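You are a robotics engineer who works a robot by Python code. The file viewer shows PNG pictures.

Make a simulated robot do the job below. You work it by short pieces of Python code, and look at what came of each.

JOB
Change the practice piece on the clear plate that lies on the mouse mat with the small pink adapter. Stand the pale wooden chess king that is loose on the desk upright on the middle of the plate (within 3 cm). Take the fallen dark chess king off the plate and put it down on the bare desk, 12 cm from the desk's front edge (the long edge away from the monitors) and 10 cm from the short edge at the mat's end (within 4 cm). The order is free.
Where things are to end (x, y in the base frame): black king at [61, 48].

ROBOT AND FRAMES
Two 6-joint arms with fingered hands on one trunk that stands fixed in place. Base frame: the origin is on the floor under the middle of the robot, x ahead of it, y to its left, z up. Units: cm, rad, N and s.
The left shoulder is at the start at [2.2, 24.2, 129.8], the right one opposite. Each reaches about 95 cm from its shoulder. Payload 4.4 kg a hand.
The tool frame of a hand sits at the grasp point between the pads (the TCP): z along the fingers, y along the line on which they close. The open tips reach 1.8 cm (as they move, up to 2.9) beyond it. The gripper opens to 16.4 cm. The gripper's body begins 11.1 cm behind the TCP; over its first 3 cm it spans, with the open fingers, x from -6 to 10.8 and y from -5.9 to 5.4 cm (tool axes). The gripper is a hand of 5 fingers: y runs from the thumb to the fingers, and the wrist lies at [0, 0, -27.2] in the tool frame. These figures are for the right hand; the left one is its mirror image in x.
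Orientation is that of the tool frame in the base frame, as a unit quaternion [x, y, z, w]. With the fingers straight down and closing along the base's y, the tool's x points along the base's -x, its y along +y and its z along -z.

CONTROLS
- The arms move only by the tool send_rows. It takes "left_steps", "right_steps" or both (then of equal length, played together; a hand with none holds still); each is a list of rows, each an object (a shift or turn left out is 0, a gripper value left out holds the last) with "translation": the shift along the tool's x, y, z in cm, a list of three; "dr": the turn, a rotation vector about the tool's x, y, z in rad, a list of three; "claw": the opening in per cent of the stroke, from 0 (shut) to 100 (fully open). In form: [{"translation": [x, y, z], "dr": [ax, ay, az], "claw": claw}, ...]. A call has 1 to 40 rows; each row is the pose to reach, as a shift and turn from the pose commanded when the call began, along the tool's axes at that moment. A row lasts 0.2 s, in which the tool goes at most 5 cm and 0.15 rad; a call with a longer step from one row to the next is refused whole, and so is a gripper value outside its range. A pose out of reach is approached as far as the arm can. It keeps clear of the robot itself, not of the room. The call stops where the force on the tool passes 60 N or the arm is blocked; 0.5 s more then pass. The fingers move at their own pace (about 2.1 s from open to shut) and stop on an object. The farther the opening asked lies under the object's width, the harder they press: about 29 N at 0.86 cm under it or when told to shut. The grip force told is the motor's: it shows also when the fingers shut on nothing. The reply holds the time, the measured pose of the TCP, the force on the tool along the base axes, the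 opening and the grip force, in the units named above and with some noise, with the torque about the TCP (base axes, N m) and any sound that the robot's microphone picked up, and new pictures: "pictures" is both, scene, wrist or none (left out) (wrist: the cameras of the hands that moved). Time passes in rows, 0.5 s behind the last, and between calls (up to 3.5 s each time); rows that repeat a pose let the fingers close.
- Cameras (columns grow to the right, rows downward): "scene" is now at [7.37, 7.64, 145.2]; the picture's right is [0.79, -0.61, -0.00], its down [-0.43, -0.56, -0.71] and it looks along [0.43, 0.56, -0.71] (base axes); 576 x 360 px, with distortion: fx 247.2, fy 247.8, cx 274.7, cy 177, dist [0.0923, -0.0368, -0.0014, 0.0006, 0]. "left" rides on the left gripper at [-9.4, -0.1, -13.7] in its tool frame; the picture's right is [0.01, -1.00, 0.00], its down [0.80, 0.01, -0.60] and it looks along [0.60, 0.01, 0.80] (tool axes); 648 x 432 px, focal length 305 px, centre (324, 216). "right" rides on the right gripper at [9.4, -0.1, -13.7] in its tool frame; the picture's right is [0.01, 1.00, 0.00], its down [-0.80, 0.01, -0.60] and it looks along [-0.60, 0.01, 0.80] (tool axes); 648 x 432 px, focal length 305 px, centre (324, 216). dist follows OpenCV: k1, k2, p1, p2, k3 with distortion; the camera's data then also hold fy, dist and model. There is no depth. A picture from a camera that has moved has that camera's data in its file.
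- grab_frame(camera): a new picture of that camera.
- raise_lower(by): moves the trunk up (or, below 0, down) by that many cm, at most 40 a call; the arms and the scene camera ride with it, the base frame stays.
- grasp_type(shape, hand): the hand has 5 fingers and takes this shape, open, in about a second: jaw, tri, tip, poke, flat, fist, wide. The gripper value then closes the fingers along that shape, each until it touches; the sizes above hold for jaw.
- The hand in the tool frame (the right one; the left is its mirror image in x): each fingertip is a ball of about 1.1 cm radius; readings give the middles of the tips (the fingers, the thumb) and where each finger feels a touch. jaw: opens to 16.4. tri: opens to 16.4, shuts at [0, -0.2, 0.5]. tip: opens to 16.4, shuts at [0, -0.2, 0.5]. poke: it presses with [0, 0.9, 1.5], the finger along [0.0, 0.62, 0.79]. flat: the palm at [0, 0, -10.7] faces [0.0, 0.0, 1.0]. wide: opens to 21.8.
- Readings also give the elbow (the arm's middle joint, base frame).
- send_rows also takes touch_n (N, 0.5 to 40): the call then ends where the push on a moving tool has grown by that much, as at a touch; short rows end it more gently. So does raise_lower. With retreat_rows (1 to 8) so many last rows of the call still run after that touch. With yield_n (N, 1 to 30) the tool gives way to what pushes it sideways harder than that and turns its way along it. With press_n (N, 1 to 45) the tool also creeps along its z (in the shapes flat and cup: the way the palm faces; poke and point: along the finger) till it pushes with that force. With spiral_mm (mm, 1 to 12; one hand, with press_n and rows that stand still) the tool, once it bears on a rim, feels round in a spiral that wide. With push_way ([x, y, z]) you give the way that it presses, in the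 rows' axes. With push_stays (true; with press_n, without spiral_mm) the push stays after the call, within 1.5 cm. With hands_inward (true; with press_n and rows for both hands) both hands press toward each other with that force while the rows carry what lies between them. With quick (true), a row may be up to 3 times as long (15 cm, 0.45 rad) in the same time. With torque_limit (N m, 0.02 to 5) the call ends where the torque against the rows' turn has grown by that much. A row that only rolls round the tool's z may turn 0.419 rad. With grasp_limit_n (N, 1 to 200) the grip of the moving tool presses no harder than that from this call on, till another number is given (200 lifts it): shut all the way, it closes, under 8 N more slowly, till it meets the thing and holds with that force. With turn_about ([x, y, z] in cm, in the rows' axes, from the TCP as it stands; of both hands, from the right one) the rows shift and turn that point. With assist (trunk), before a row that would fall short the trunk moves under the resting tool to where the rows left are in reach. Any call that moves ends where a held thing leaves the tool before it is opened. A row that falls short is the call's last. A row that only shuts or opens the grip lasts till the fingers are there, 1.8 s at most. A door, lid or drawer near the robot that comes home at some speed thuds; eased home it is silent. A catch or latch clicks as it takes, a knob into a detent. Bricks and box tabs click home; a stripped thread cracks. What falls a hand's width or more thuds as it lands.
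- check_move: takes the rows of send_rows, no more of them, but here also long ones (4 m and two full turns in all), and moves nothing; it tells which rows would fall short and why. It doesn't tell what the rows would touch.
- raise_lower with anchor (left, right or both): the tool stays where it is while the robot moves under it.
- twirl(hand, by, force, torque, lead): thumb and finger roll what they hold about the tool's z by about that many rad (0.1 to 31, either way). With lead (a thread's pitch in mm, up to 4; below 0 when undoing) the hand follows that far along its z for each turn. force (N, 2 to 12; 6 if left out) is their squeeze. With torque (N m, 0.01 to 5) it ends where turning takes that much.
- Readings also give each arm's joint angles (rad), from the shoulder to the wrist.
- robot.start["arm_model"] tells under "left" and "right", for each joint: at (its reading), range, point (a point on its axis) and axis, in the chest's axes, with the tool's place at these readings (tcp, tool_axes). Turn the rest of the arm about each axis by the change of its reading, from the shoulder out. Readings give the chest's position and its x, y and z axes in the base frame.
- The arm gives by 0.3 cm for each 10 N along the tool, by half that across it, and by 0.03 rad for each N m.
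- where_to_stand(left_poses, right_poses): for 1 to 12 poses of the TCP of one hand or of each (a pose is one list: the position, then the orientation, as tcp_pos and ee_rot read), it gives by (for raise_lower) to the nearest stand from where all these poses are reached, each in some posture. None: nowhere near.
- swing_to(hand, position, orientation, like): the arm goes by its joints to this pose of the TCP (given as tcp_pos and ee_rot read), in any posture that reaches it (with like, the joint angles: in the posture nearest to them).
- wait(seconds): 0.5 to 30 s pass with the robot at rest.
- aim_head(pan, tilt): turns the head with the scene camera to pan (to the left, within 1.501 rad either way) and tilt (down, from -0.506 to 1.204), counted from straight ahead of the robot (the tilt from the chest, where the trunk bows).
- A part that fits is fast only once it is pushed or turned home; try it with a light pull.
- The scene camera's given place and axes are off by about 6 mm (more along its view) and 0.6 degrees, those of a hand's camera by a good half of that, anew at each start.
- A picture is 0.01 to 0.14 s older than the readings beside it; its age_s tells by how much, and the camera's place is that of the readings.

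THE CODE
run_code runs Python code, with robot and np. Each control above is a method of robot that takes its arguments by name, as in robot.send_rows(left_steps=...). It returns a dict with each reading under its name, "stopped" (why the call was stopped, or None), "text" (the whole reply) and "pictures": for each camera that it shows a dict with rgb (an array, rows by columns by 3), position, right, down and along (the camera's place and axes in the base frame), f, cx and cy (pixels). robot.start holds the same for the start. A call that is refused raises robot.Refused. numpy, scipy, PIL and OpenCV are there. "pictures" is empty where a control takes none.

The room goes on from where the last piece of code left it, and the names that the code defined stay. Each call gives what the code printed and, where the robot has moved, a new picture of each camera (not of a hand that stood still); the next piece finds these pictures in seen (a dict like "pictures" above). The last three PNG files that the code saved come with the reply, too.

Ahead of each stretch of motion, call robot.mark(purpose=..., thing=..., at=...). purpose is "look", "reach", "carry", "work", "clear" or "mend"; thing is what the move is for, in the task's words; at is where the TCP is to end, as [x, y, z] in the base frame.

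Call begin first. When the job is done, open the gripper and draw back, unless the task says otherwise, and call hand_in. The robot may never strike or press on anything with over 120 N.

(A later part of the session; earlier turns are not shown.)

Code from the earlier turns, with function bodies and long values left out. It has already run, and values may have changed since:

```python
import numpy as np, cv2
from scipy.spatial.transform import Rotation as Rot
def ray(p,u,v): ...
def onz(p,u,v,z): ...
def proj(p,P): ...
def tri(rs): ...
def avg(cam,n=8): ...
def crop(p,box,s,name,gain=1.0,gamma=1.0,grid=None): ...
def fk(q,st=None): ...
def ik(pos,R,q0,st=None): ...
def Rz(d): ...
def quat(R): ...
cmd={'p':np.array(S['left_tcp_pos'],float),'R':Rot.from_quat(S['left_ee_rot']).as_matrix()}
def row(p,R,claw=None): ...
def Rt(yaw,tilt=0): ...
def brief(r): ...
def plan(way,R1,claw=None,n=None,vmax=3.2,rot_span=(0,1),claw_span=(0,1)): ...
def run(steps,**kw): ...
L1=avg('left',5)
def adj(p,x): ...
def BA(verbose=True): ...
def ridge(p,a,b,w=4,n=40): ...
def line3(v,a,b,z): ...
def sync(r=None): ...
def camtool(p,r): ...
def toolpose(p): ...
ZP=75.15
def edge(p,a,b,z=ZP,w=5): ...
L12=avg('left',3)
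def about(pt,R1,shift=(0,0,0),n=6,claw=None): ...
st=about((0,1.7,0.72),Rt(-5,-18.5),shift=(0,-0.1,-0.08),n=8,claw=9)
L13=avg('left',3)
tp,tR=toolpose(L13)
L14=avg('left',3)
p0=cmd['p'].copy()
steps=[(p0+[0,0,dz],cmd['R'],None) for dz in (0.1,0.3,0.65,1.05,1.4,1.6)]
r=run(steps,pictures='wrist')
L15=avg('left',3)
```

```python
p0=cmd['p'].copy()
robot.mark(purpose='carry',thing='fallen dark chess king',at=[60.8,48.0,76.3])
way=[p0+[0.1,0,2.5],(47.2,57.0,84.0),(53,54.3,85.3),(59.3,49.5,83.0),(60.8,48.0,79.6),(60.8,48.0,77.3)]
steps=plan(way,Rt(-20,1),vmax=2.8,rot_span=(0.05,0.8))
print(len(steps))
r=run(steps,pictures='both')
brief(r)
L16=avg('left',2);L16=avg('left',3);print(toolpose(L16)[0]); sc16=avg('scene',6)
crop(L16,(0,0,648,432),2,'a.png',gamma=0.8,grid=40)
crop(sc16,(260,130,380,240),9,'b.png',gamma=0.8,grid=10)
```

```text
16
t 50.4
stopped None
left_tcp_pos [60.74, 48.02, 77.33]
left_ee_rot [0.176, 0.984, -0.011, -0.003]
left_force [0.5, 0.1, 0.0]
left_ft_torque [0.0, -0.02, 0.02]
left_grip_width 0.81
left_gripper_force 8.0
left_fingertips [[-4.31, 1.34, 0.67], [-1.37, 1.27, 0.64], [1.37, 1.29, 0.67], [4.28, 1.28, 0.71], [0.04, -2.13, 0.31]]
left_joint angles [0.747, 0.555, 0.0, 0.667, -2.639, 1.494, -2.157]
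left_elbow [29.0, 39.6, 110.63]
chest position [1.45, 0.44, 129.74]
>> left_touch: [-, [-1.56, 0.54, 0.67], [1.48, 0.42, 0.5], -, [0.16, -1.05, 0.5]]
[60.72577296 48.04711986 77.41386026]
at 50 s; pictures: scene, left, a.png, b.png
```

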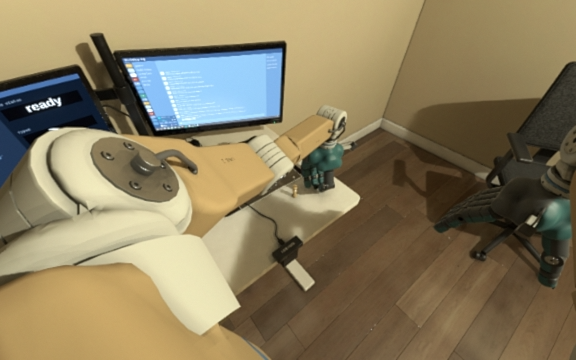

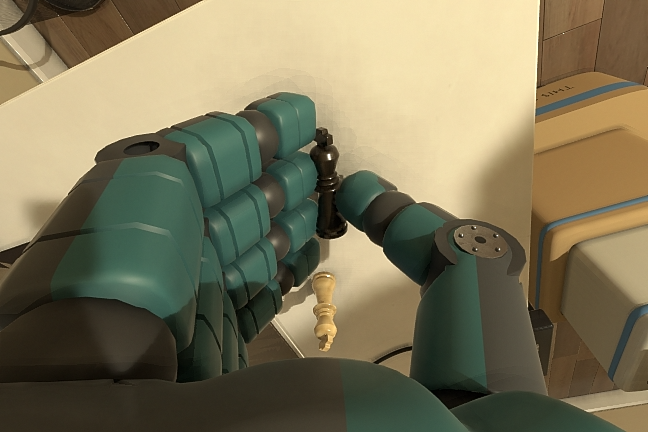

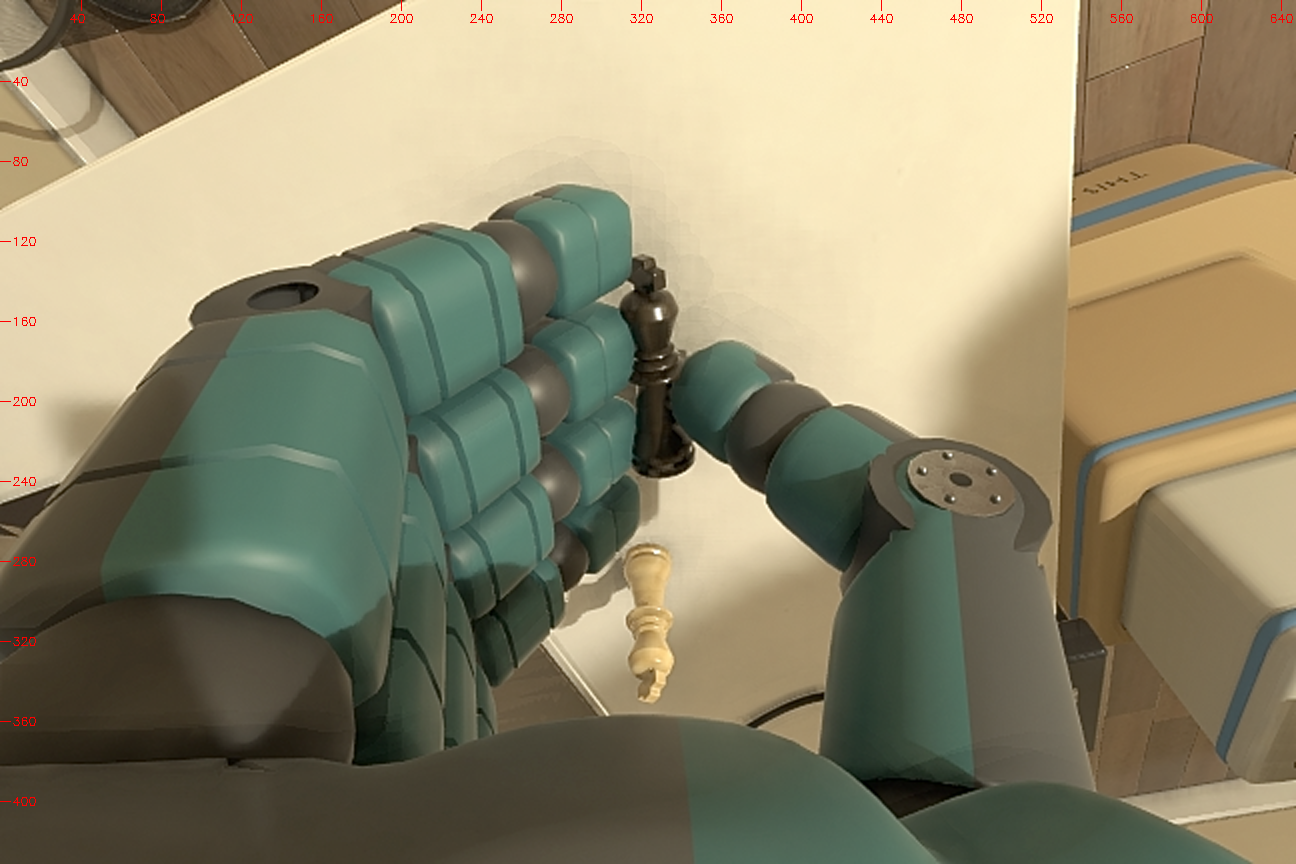

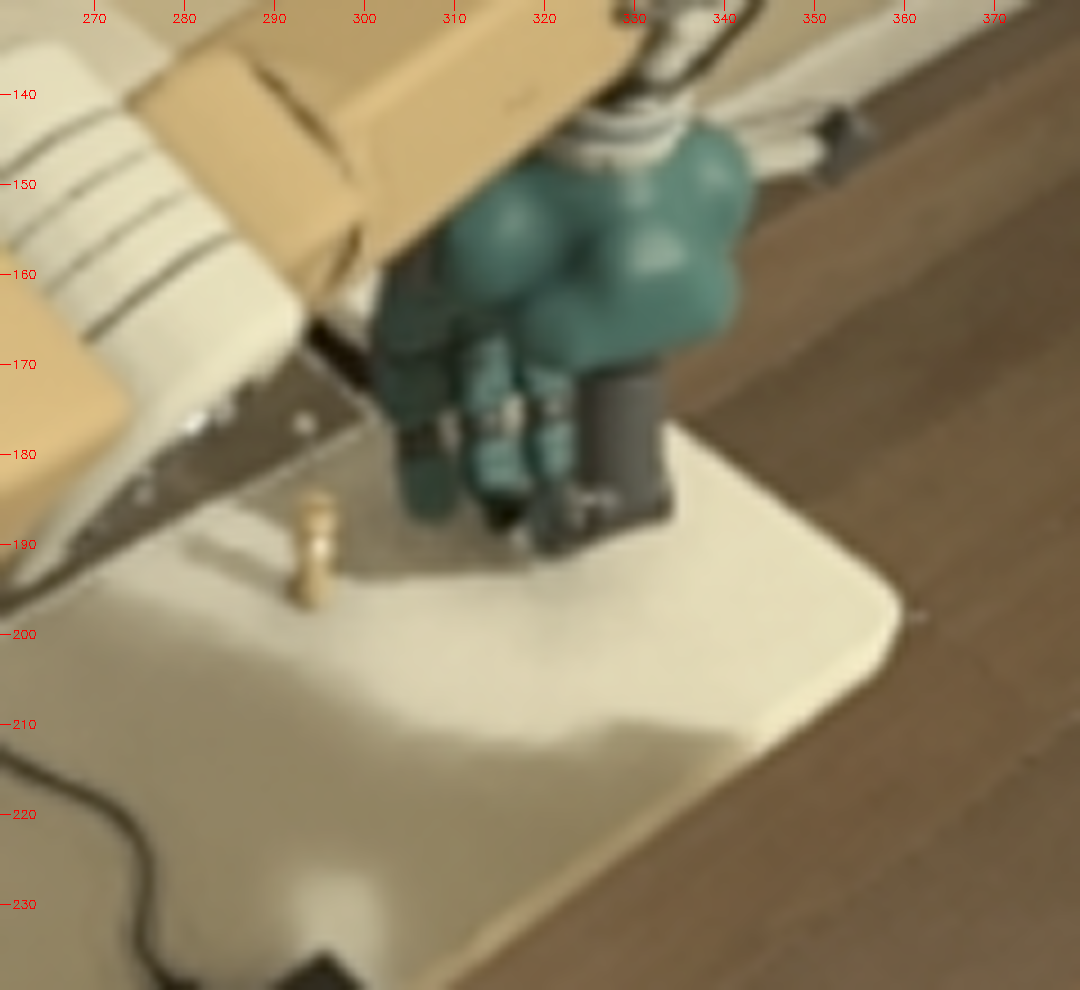

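```python
ZD=74.25
for n,uv in {'front1':(539,10),'front2':(536,100),'front3':(532,200),'side1':(196,3),'side2':(100,53),'side3':(5,102)}.items(): print(n,onz(L16,*uv,ZD).round(2))
tp,tR=toolpose(L16);print('king centre',(tp+tR@np.array([-0.8,-0.25,0.55])).round(2))
crop(L16,(290,260,360,360),10,'a.png',gamma=1.1,grid=10)
crop(L13,(420,35,510,140),10,'b.png',gamma=1.1,grid=10)
```

```text
front1 [65.22 35.7  74.25]
front2 [60.87 35.67 74.25]
front3 [53.86 35.67 74.25]
side1 [71.04 50.22 74.25]
side2 [71.   55.69 74.25]
side3 [70.98 62.02 74.25]
king centre [61.38 47.53 76.87]
at 50 s; pictures: a.png, b.png
```

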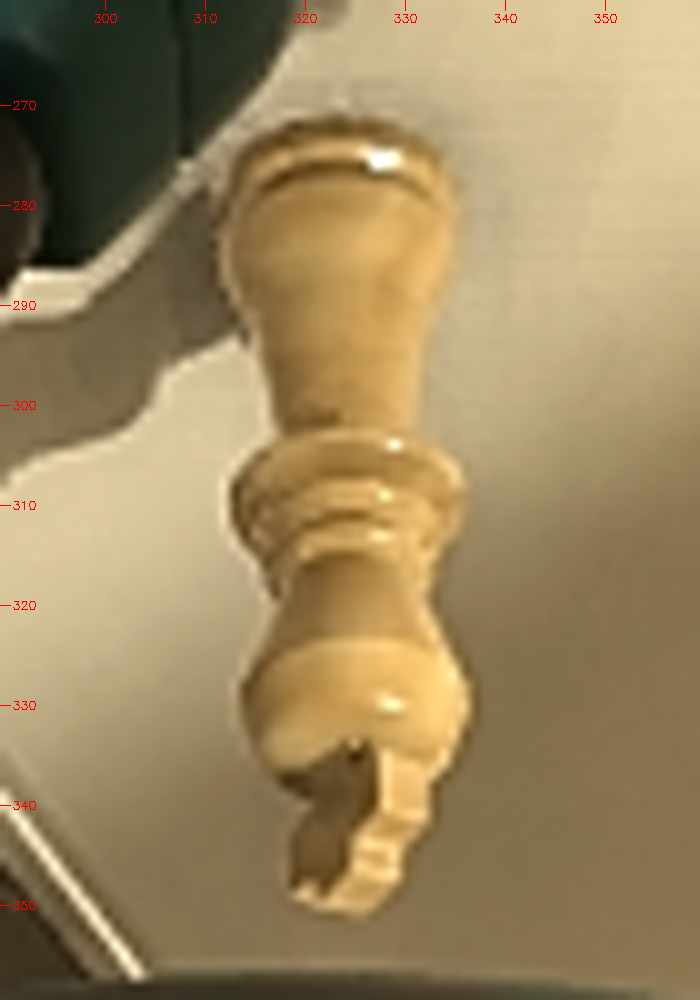

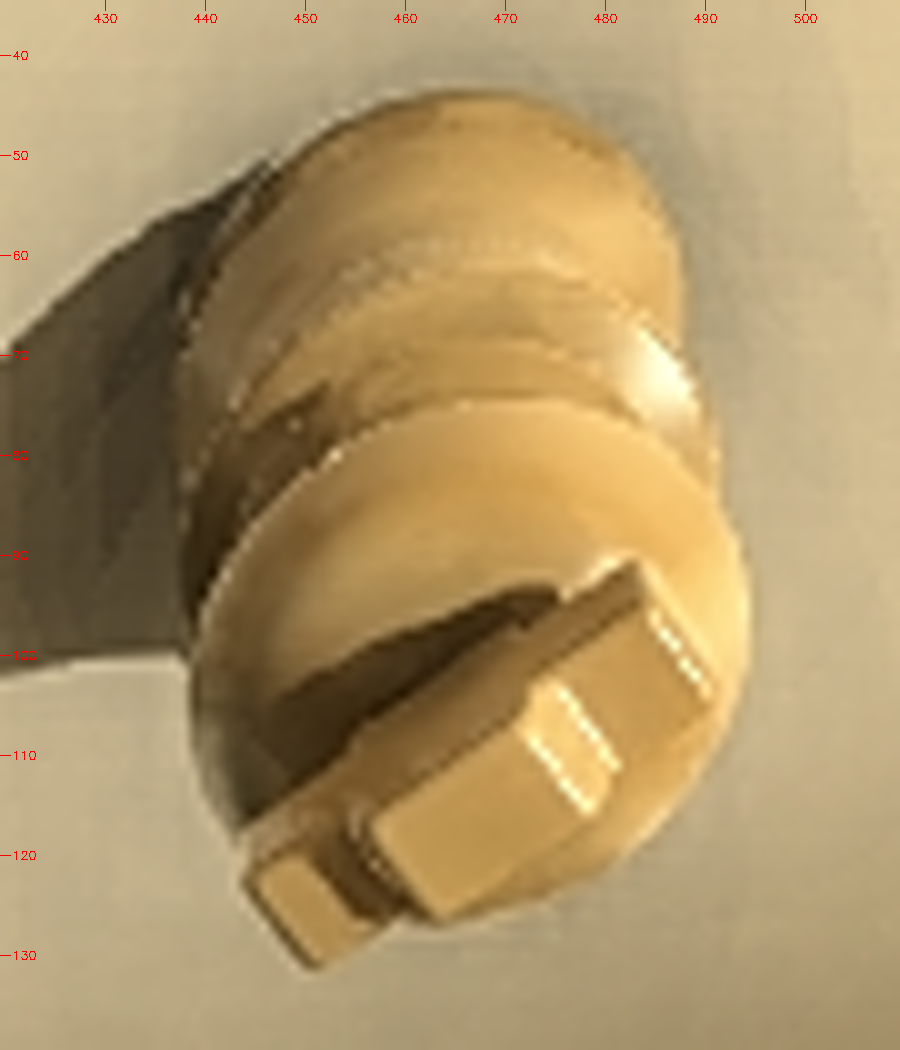

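```python
WK={}
for n,a,b,c in [('top',(488.3,91),(467.5,116.5),(325,348.5)),('head',(473,80.5),(466.5,100.5),(325,329.5)),('collar',(455.5,70.5),(464.5,86.5),(324.2,309)),('base',(435.5,58.5),(462.5,68),(323,279))]:
    P,e=tri([ray(L12,*a),ray(L13,*b),ray(L16,*c)]);WK[n]=P;print(n,P.round(2),np.round(e,2))
p0=cmd['p'].copy()
steps=[(np.array([60.7,48.05,z]),cmd['R'],None) for z in [77.05,76.75,76.55]+list(np.arange(76.42,75.3,-0.1))]
robot.mark(purpose='carry',thing='fallen dark chess king',at=[60.7,48.05,76.2])
r=run(steps,touch_n=2.0,pictures='wrist')
brief(r)
L17=avg('left',3);print(toolpose(L17)[0])
crop(L17,(240,90,420,270),7,'a.png',gamma=0.8,grid=10)
```

```text
top [51.56 51.51 80.08] [0.03 0.05 0.06]
head [51.59 51.47 78.7 ] [0.05 0.04 0.05]
collar [51.6  51.49 76.98] [0.04 0.04 0.04]
base [51.63 51.48 74.12] [0.1  0.05 0.08]
t 53.2
stopped stopped in row 11 (left hand): the force on the tool changed by as much as was asked; the commanded pose now lies on the row's line, as far along as the tool got
left_tcp_pos [60.57, 48.1, 76.01]
left_ee_rot [0.175, 0.985, -0.011, -0.002]
left_force [0.6, 0.6, 0.1]
left_ft_torque [0.0, -0.02, 0.01]
left_grip_width 0.81
left_gripper_force 7.5
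left_fingertips [[-4.31, 1.34, 0.67], [-1.37, 1.27, 0.64], [1.37, 1.29, 0.67], [4.28, 1.28, 0.71], [0.04, -2.13, 0.31]]
left_joint angles [0.759, 0.546, 0.0, 0.606, -2.646, 1.447, -2.175]
left_elbow [29.41, 39.31, 110.83]
chest position [1.45, 0.44, 129.74]
>> left_touch: [-, [-1.54, 0.5, 0.71], [1.5, 0.36, 0.47], -, [0.05, -0.97, 0.43]]
[60.6990293  47.98795259 76.0829245 ]
at 53 s; pictures: scene, left, a.png
```

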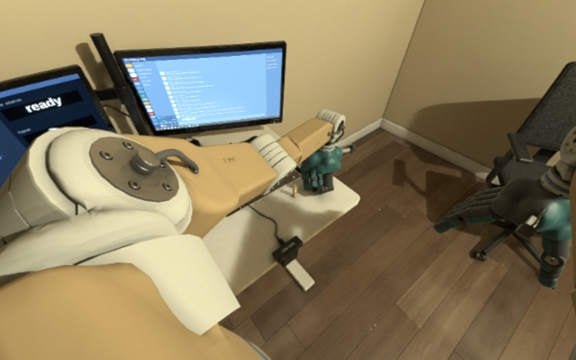

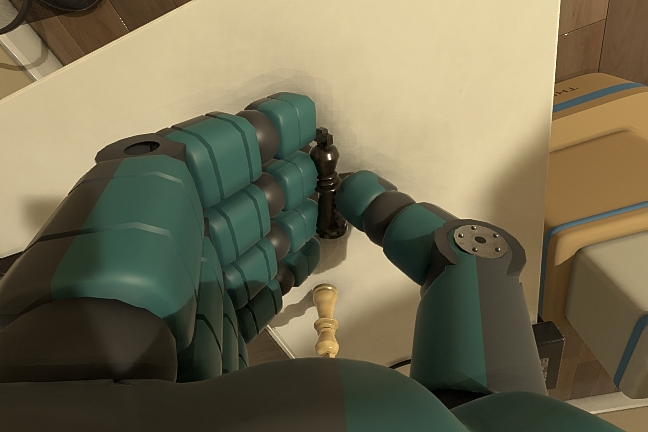

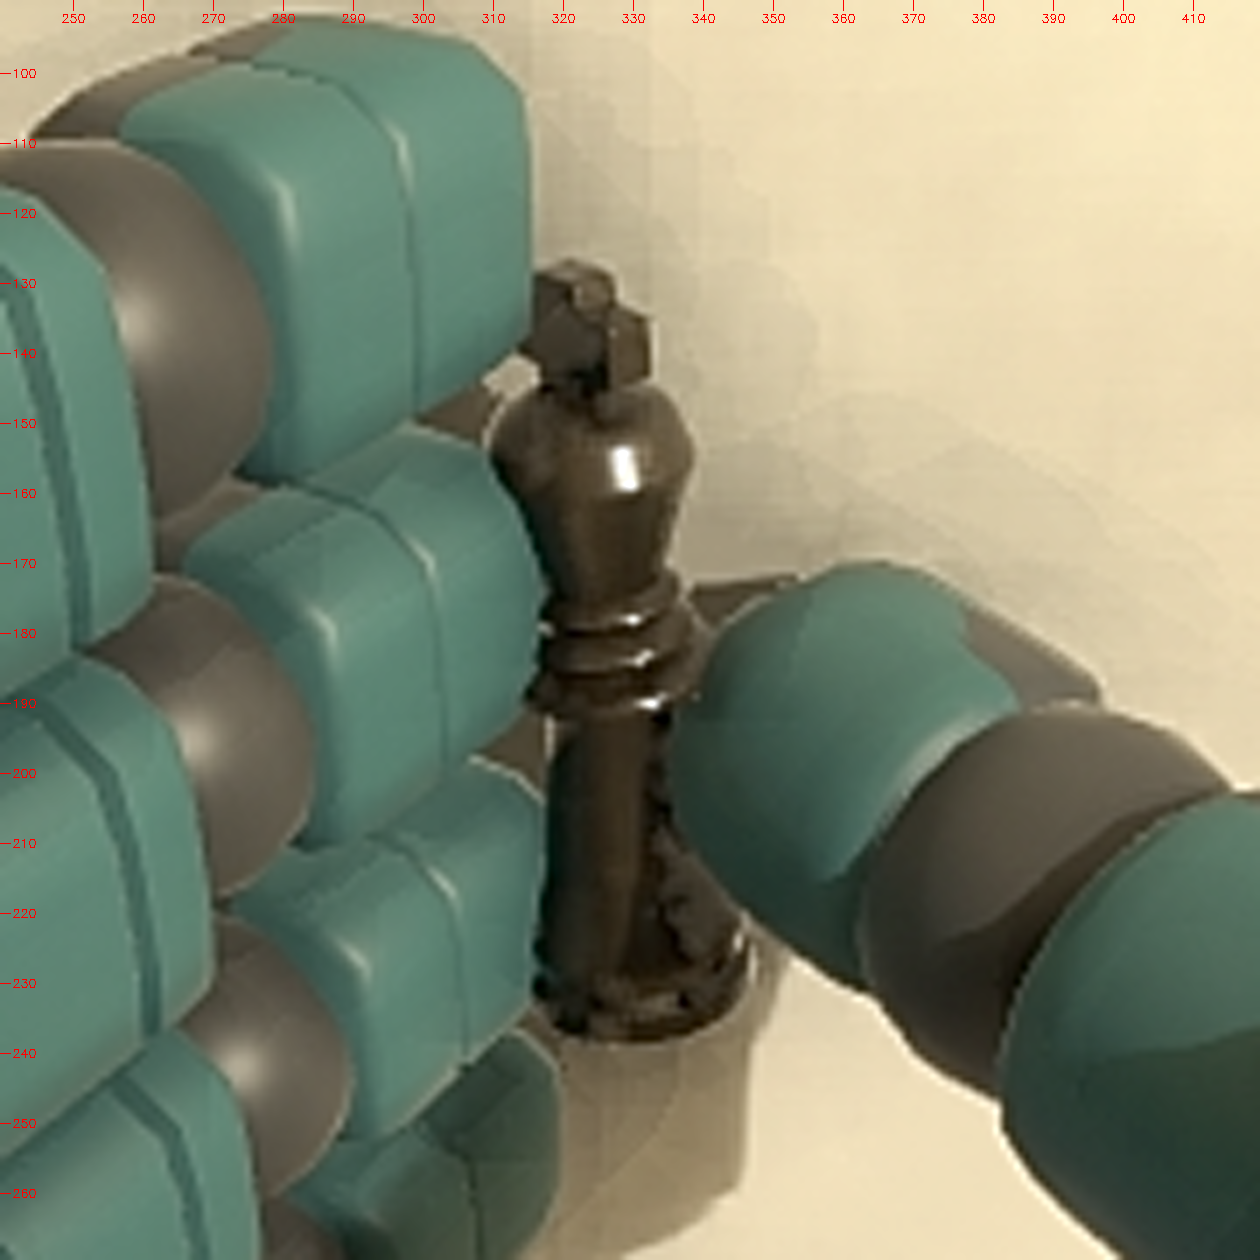

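```python
robot.mark(purpose='clear',thing='dark chess king',at=[float(x) for x in cmd['p']])
r=run([(cmd['p'],cmd['R'],c) for c in (7.5,7.5,10,10,14,14)],pictures='wrist')
brief(r)
L18=avg('left',3);print(toolpose(L18)[0])
crop(L18,(240,90,420,270),7,'a.png',gamma=0.8,grid=10)
```

```text
t 55.7
stopped None
left_tcp_pos [60.52, 48.09, 75.98]
left_ee_rot [0.175, 0.985, -0.011, -0.002]
left_force [0.9, -0.2, 0.9]
left_ft_torque [0.02, 0.0, 0.0]
left_grip_width 2.3
left_gripper_force 0.1
left_fingertips [[-4.3, 2.24, 0.7], [-1.35, 2.26, 0.73], [1.43, 2.31, 0.71], [4.22, 2.27, 0.69], [-0.02, -2.49, 0.26]]
left_joint angles [0.757, 0.546, 0.0, 0.609, -2.646, 1.447, -2.175]
left_elbow [29.21, 39.25, 110.69]
chest position [1.44, 0.43, 129.74]
>> left_touch: [[-4.33, 2.59, 2.09], -, -, -, -]
[60.6574785  47.98303684 76.04812131]
at 56 s; pictures: scene, left, a.png
```

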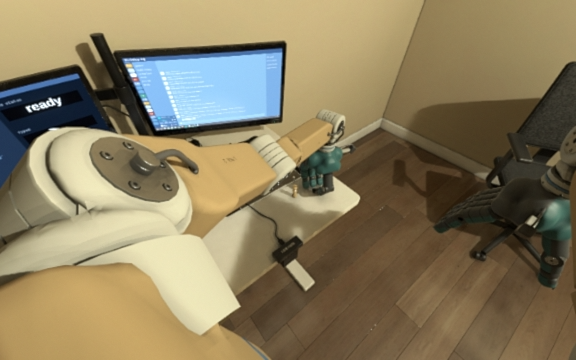

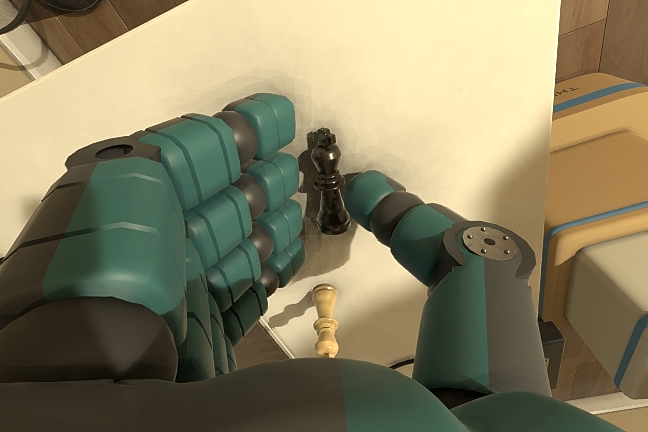

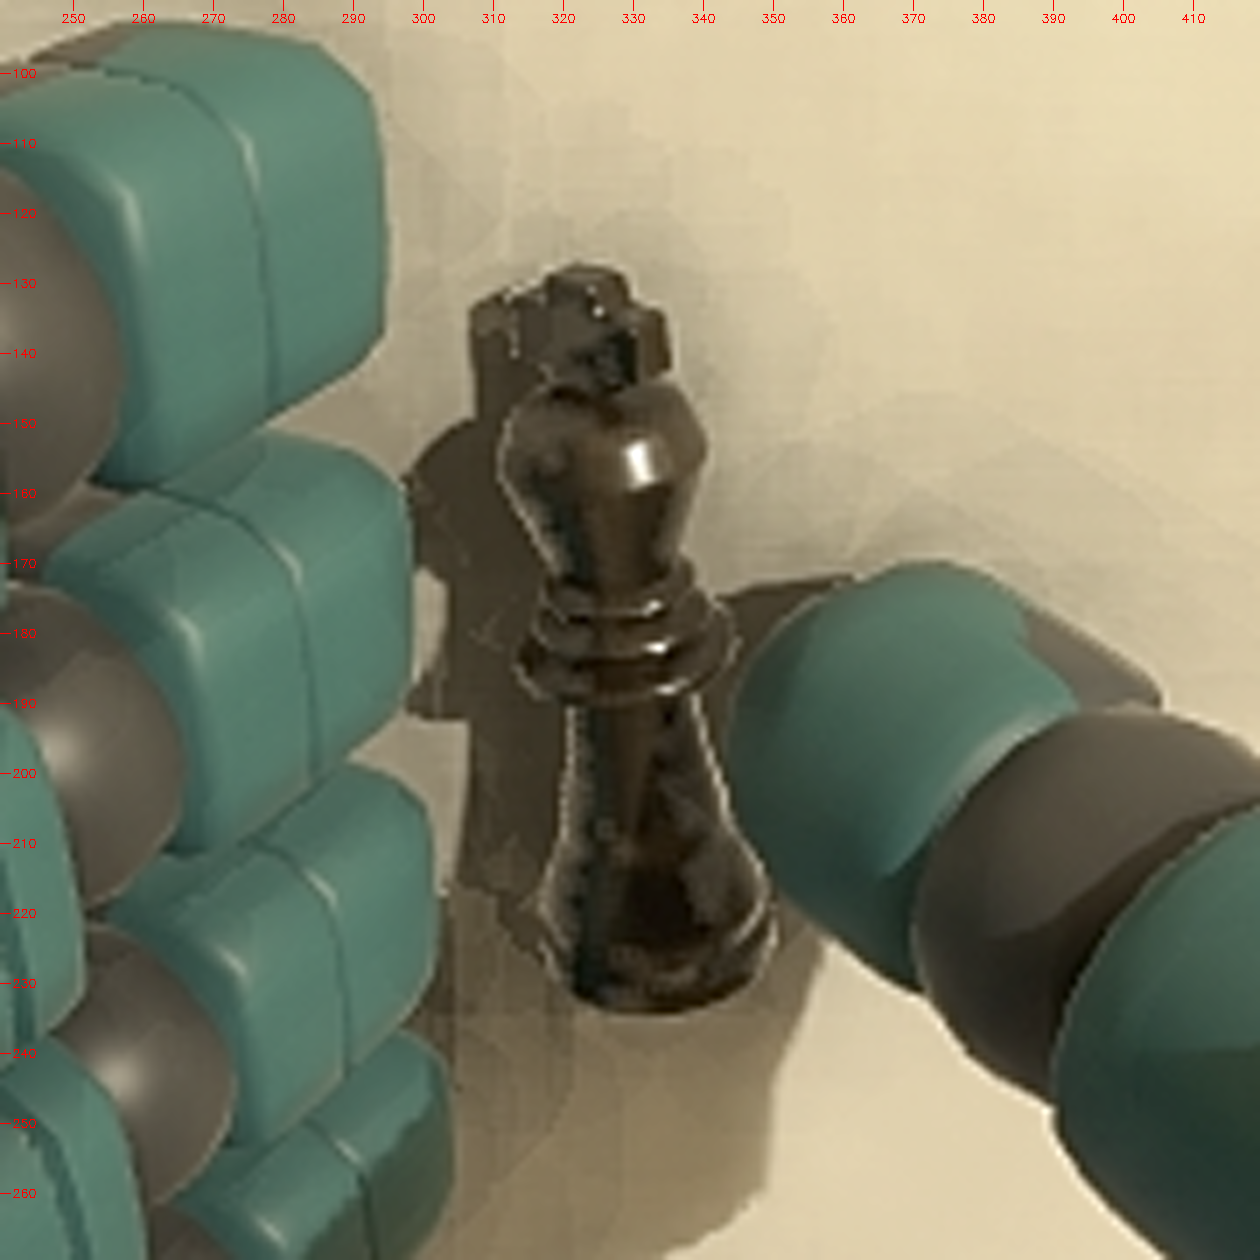

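```python
Rw=Rt(-20,-7)
g=np.array([51.6,51.49,78.35])-Rt(-20)[:,1]*0.21+[-0.08,0.08,0]
p0=cmd['p'].copy()
robot.mark(purpose='reach',thing='pale wooden chess king',at=[float(x) for x in g])
way=[p0+[0,0,1.5],(59.6,48.4,78.6),(56,49.7,78.6),g]
steps=plan(way,Rw,claw=27,vmax=1.9,rot_span=(0.1,0.6),claw_span=(0,0.3))
print(len(steps))
r=run(steps,pictures='both')
brief(r)
L19=avg('left',2);L19=avg('left',3);tp,tR=toolpose(L19);print(tp,cmd['p'])
crop(L19,(240,110,420,290),7,'a.png',gamma=0.9,grid=10)
for n in WK: print(n,proj(L19,WK[n]).round(1),(tR.T@(WK[n]-tp)).round(2))
```

```text
10
t 58.1
stopped None
left_tcp_pos [51.4, 51.38, 78.55]
left_ee_rot [0.172, 0.983, 0.059, 0.011]
left_force [-0.2, 0.1, 0.1]
left_ft_torque [-0.02, -0.02, 0.0]
left_grip_width 4.28
left_gripper_force 0.1
left_fingertips [[-4.23, 3.34, 0.72], [-1.39, 3.22, 0.65], [1.44, 3.31, 0.6], [4.3, 3.29, 0.67], [0.02, -3.64, 0.29]]
left_joint angles [0.347, 0.648, 0.0, 1.326, -2.625, 1.642, -1.972]
left_elbow [17.22, 44.61, 104.42]
chest position [1.18, 0.39, 129.58]
[51.3920491  51.10238112 78.49232397] [51.44817577 51.37266455 78.35      ]
top [[312.5 221.9]] [-0.02  0.62 -1.52]
head [[316.6 205.6]] [-0.06  0.44 -0.15]
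collar [[320.3 188.8]] [-0.06  0.26  1.55]
base [[325.8 165.5]] [-0.1  -0.07  4.39]
at 58 s; pictures: scene, left, a.png
```

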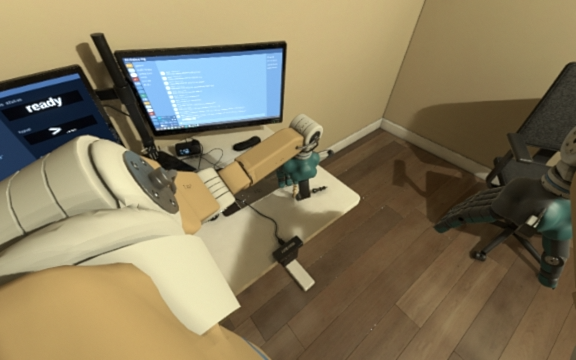

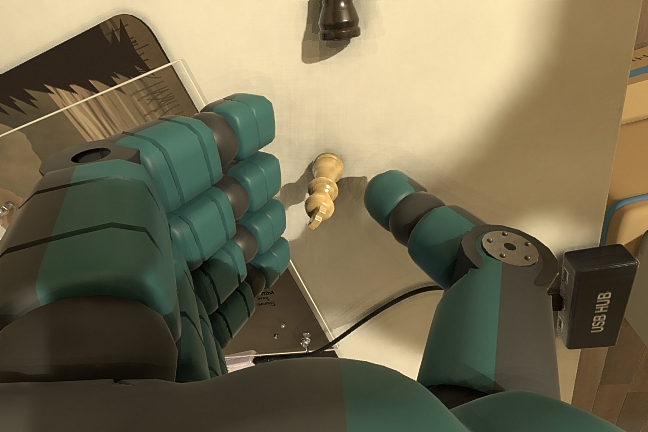

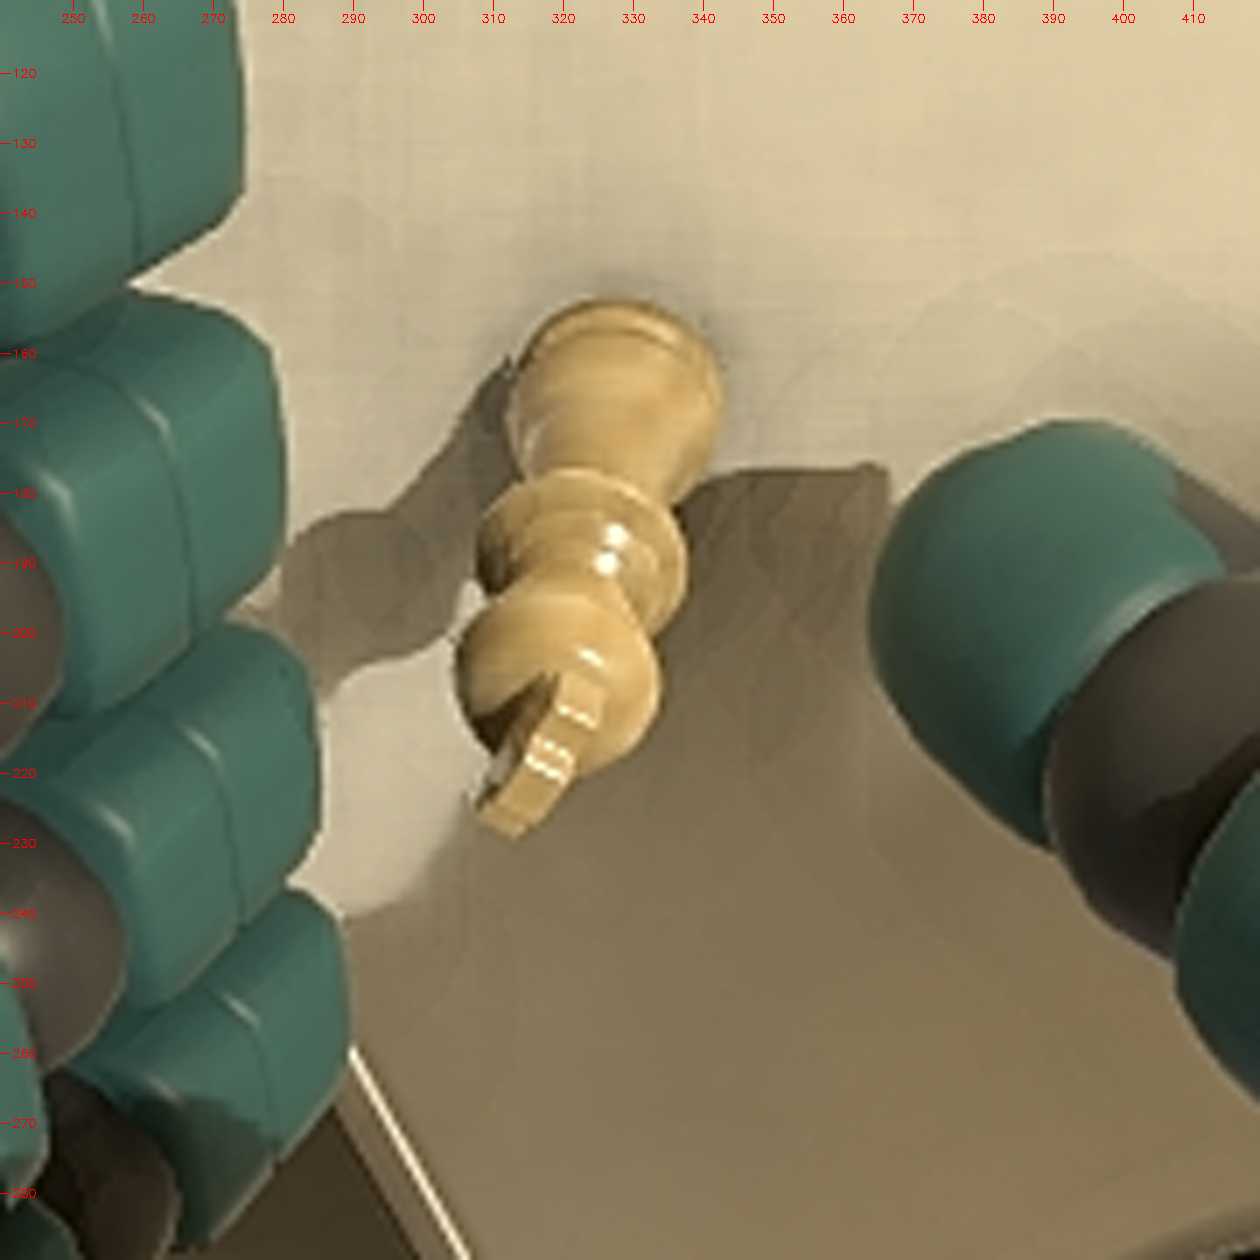

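```python
p1=cmd['p']+Rt(-20)[:,1]*0.04+[0,0,-0.14]
robot.mark(purpose='reach',thing='pale wooden chess king',at=[float(x) for x in p1])
steps=plan([p1],Rw,claw=11,n=3)+[(p1,Rw,0)]*4
r=run(steps,grasp_limit_n=6,pictures='wrist')
brief(r);print(r.get('left_mean force'))
L20=avg('left',3);tp,tR=toolpose(L20);print(tp,cmd['p'])
crop(L20,(260,130,400,270),9,'a.png',gamma=0.9,grid=10)
```

```text
t 62.6
stopped None
left_tcp_pos [51.53, 51.47, 78.39]
left_ee_rot [0.172, 0.983, 0.062, 0.012]
left_force [0.7, 0.0, 1.0]
left_ft_torque [-0.03, 0.0, 0.04]
left_grip_width 0.01
left_gripper_force 3.8
left_fingertips [[-4.33, 1.08, 0.73], [-1.43, 1.11, 0.74], [1.37, 1.16, 0.68], [4.31, 1.16, 0.72], [0.03, -1.4, 0.3]]
left_joint angles [0.346, 0.644, 0.0, 1.325, -2.634, 1.635, -1.974]
left_elbow [16.83, 44.43, 104.21]
chest position [1.18, 0.38, 129.58]
>> left_touch: [-, [-0.61, 0.75, 0.6], [0.6, 0.68, 0.68], -, [0.03, -0.3, 0.58]]
[0.25, 0.55, 0.6]
[51.4667757  51.22025752 78.28784204] [51.46185658 51.41025225 78.21      ]
at 63 s; pictures: scene, left, a.png
```

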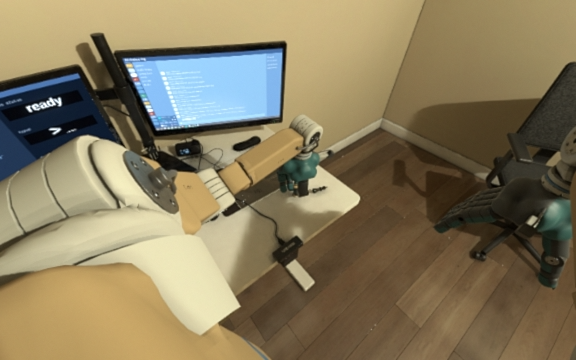

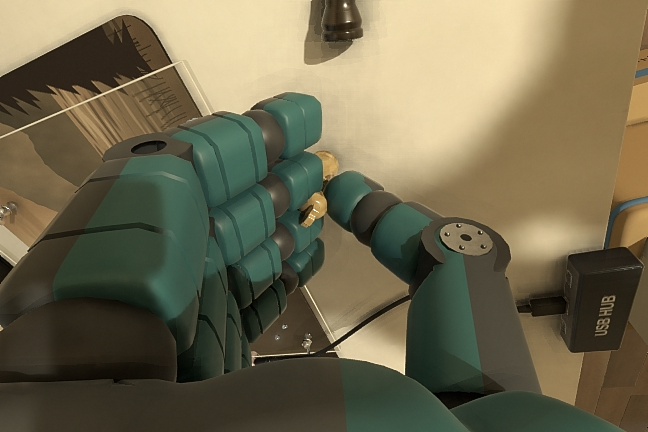

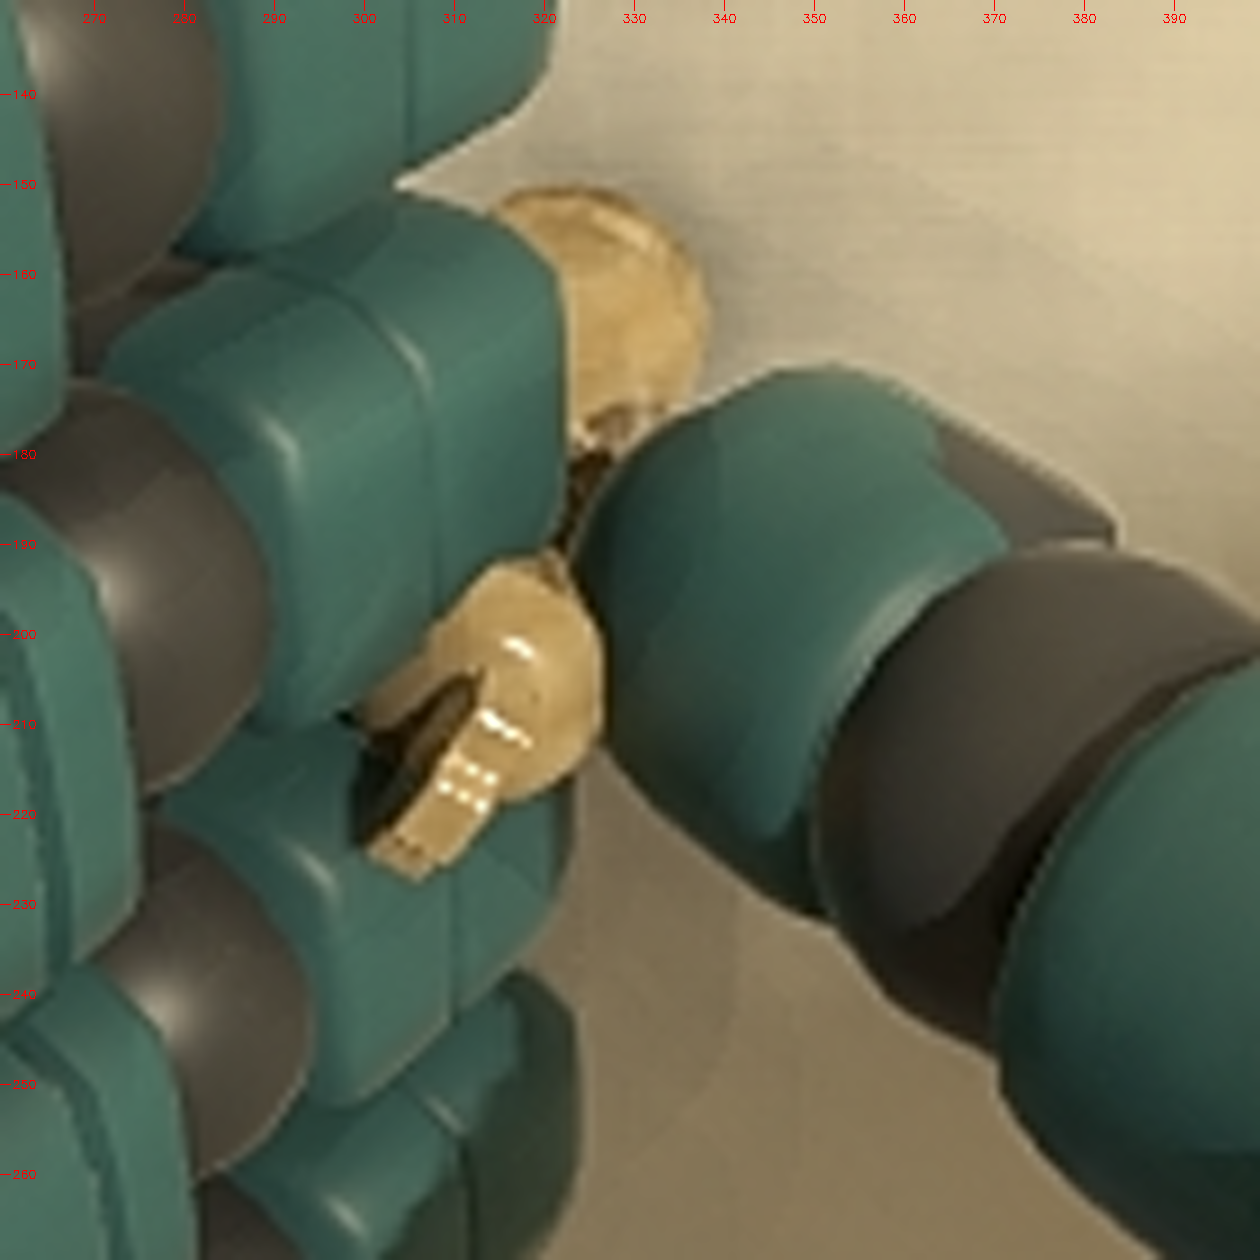

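```python
p0=cmd['p'].copy()
robot.mark(purpose='carry',thing='pale wooden chess king',at=[46.4,70.2,79.5])
steps=[(p0,Rw,None)]+plan([p0+[0,0,1.5],p0+[-0.1,0.4,3.2]],Rw,n=7)
r=run(steps,pictures='both')
brief(r)
L21=avg('left',2);L21=avg('left',3);tp,tR=toolpose(L21);print(tp,cmd['p'])
crop(L21,(260,130,400,270),9,'a.png',gamma=0.9,grid=10)
crop(L21,(0,0,648,432),2,'b.png',gamma=0.8,grid=40)
```

```text
t 64.5
stopped None
left_tcp_pos [51.37, 51.74, 81.45]
left_ee_rot [0.172, 0.983, 0.062, 0.012]
left_force [0.3, -0.9, -0.4]
left_ft_torque [0.01, 0.01, 0.02]
left_grip_width 0.01
left_gripper_force 3.8
left_fingertips [[-4.33, 1.08, 0.73], [-1.43, 1.11, 0.74], [1.37, 1.16, 0.68], [4.31, 1.16, 0.72], [0.03, -1.4, 0.3]]
left_joint angles [0.351, 0.693, 0.0, 1.389, -2.583, 1.7, -1.95]
left_elbow [16.93, 45.83, 105.38]
chest position [1.18, 0.4, 129.58]
>> left_touch: [-, [-0.55, 0.66, 0.64], [0.53, 0.83, 0.6], -, [-0.06, -0.32, 0.47]]
[51.52175202 51.75985127 81.51135479] [51.36185658 51.81025225 81.41      ]
at 65 s; pictures: scene, left, a.png, b.png
```

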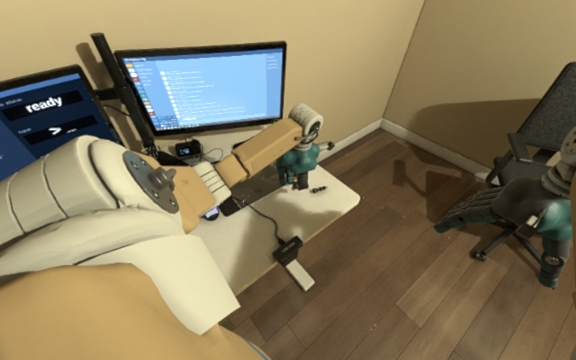

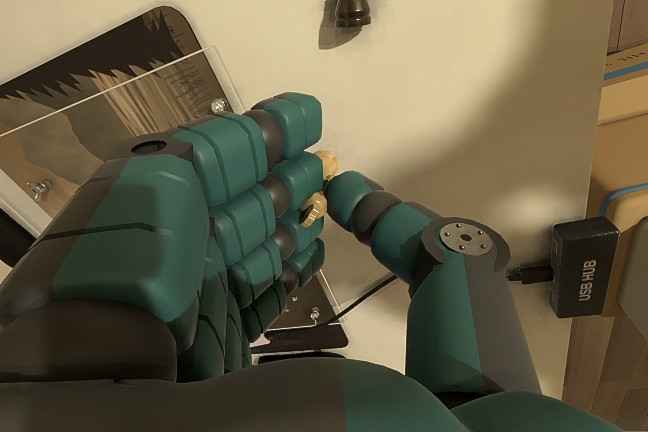

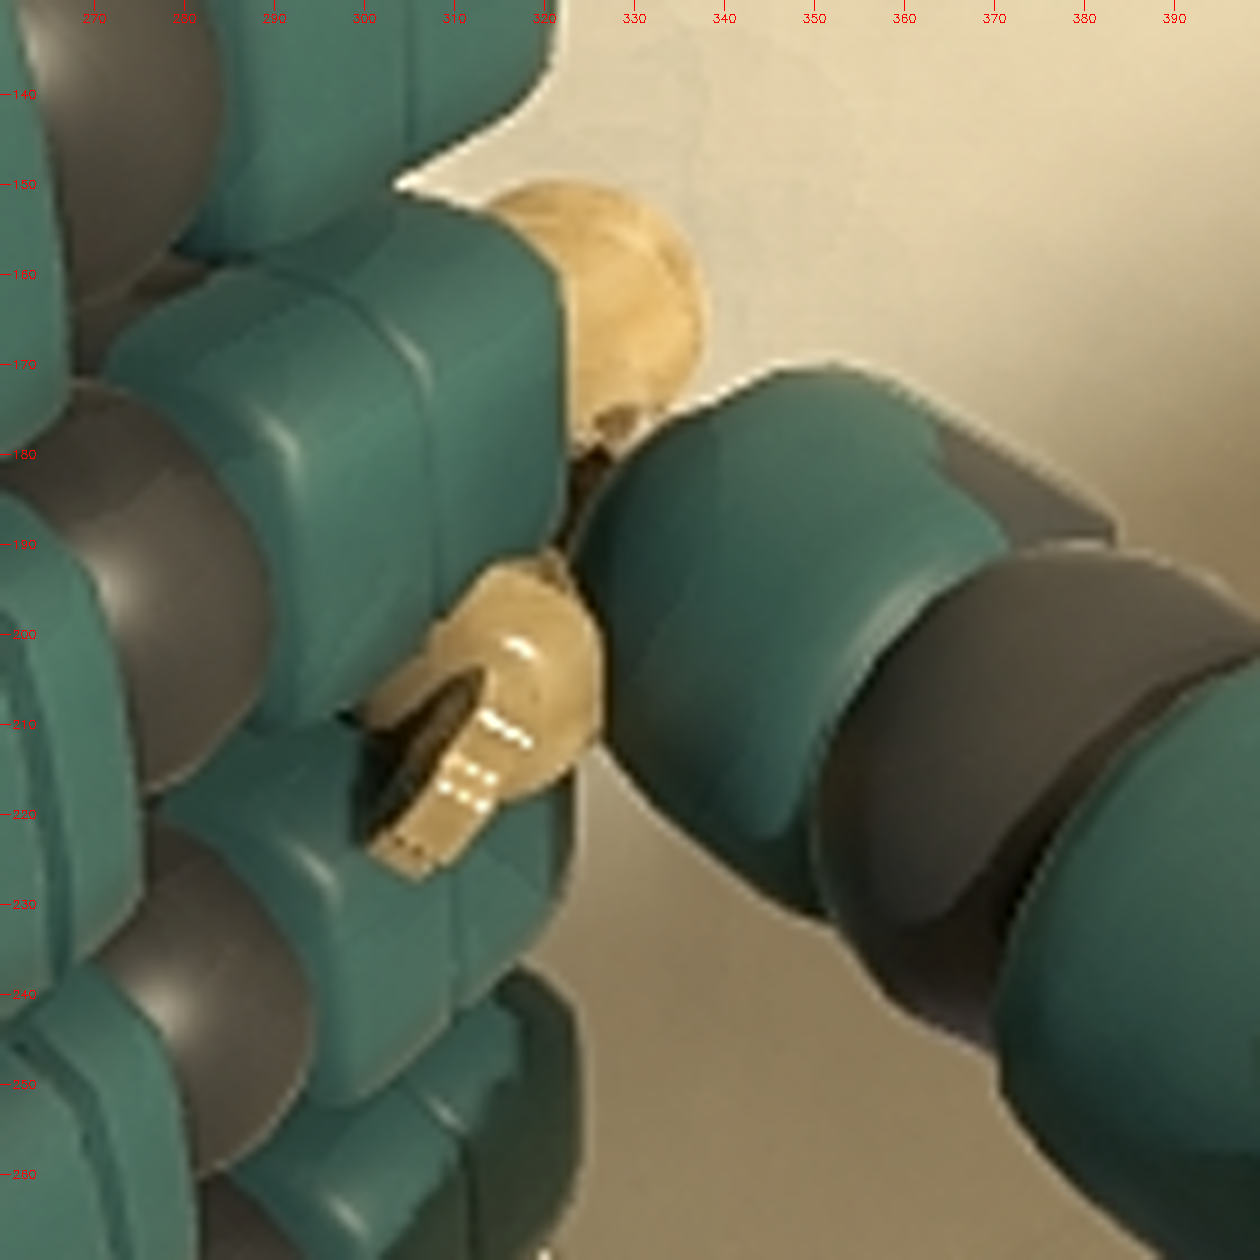

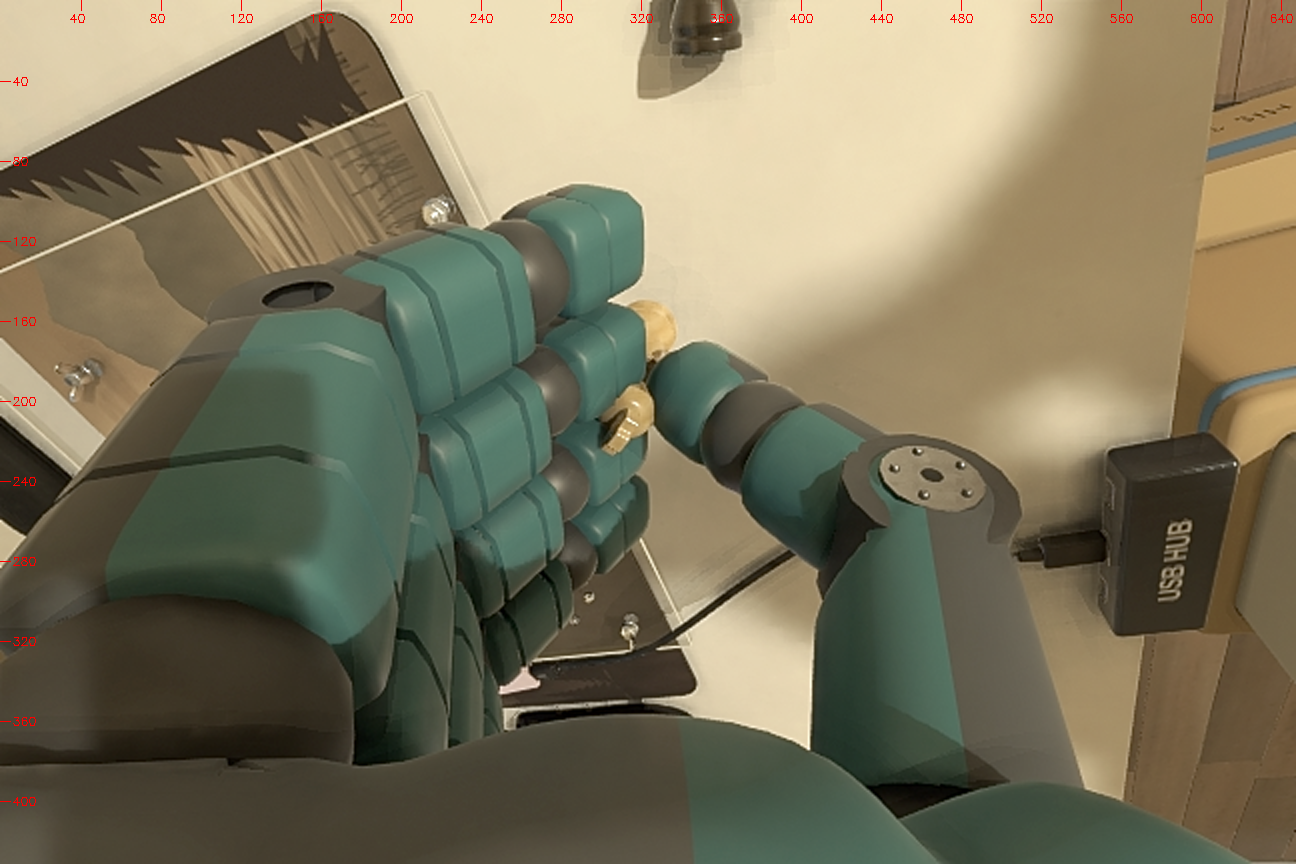

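```python
FR=onz(L21,213,45.5,ZP);FL=onz(L21,344,321,ZP);BL=onz(L1,303,297.3,ZP)
print(FR,FL,BL,'far edge',onz(L21,2,172,ZP),onz(L21,42,212,ZP),onz(L13,5,100,ZP),onz(L13,60,178,ZP))
MID=(FR+BL)/2;print(MID, np.dot(FR-FL,BL-FL)/np.linalg.norm(FR-FL)/np.linalg.norm(BL-FL))
tp,tR=toolpose(L21)
kb=np.array([0,0.1,4.35])
tgt=MID-Rw@kb; print(tgt)
robot.mark(purpose='carry',thing='pale wooden chess king',at=[float(x) for x in tgt])
p0=cmd['p'].copy()
way=[(50.4,55.5,82.4),(48,64.5,82.5),(tgt[0]+0.15,tgt[1]-0.5,81.4),(tgt[0],tgt[1],80.3)]
steps=plan(way,Rw,vmax=2.6)
print(len(steps),robot.check_move(left_steps=[row(*x) for x in steps])['text'])
r=run(steps,pictures='both')
brief(r)
L22=avg('left',2);L22=avg('left',3);tp,tR=toolpose(L22);print(tp,cmd['p'])
crop(L22,(260,130,400,270),9,'a.png',gamma=0.9,grid=10)
crop(L22,(0,0,648,432),2,'b.png',gamma=0.8,grid=40)
```

```text
[60.40449447 56.55212453 75.15      ] [32.73621038 57.37436574 75.15      ] [33.05473536 83.40051823 75.15      ] far edge [58.52848497 80.27489182 75.15      ] [54.14727365 80.51820356 75.15      ] [51.03696411 82.23219099 75.15      ] [44.58857767 81.98502471 75.15      ]
[46.72961492 69.97632138 75.15      ] -0.017470152610387785
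[46.51435214 69.38489176 79.45538883]
12 every row is in reach
left fingertips at the last pose, as now bent (base frame): [[50.9, 69.0, 79.8], [48.2, 70.0, 79.8], [45.6, 70.9, 79.8], [42.9, 71.9, 79.8], [46.0, 68.1, 79.9]]
t 67.4
stopped None
left_tcp_pos [46.62, 69.44, 80.38]
left_ee_rot [0.172, 0.983, 0.062, 0.011]
left_force [0.9, 0.4, -1.0]
left_ft_torque [-0.02, -0.04, 0.0]
left_grip_width 0.01
left_gripper_force 4.3
left_fingertips [[-4.33, 1.08, 0.73], [-1.43, 1.11, 0.74], [1.37, 1.16, 0.68], [4.31, 1.16, 0.72], [0.03, -1.4, 0.3]]
left_joint angles [0.335, 0.941, 0.0, 0.995, -2.344, 1.436, -2.269]
left_elbow [15.01, 51.9, 111.17]
chest position [1.15, 0.59, 129.52]
>> left_touch: [-, [-0.53, 0.69, 0.58], [0.6, 0.79, 0.66], -, [-0.06, -0.23, 0.56]]
[46.69607425 69.27333075 80.47287972] [46.51435214 69.38489176 80.3       ]
at 67 s; pictures: scene, left, a.png, b.png
```

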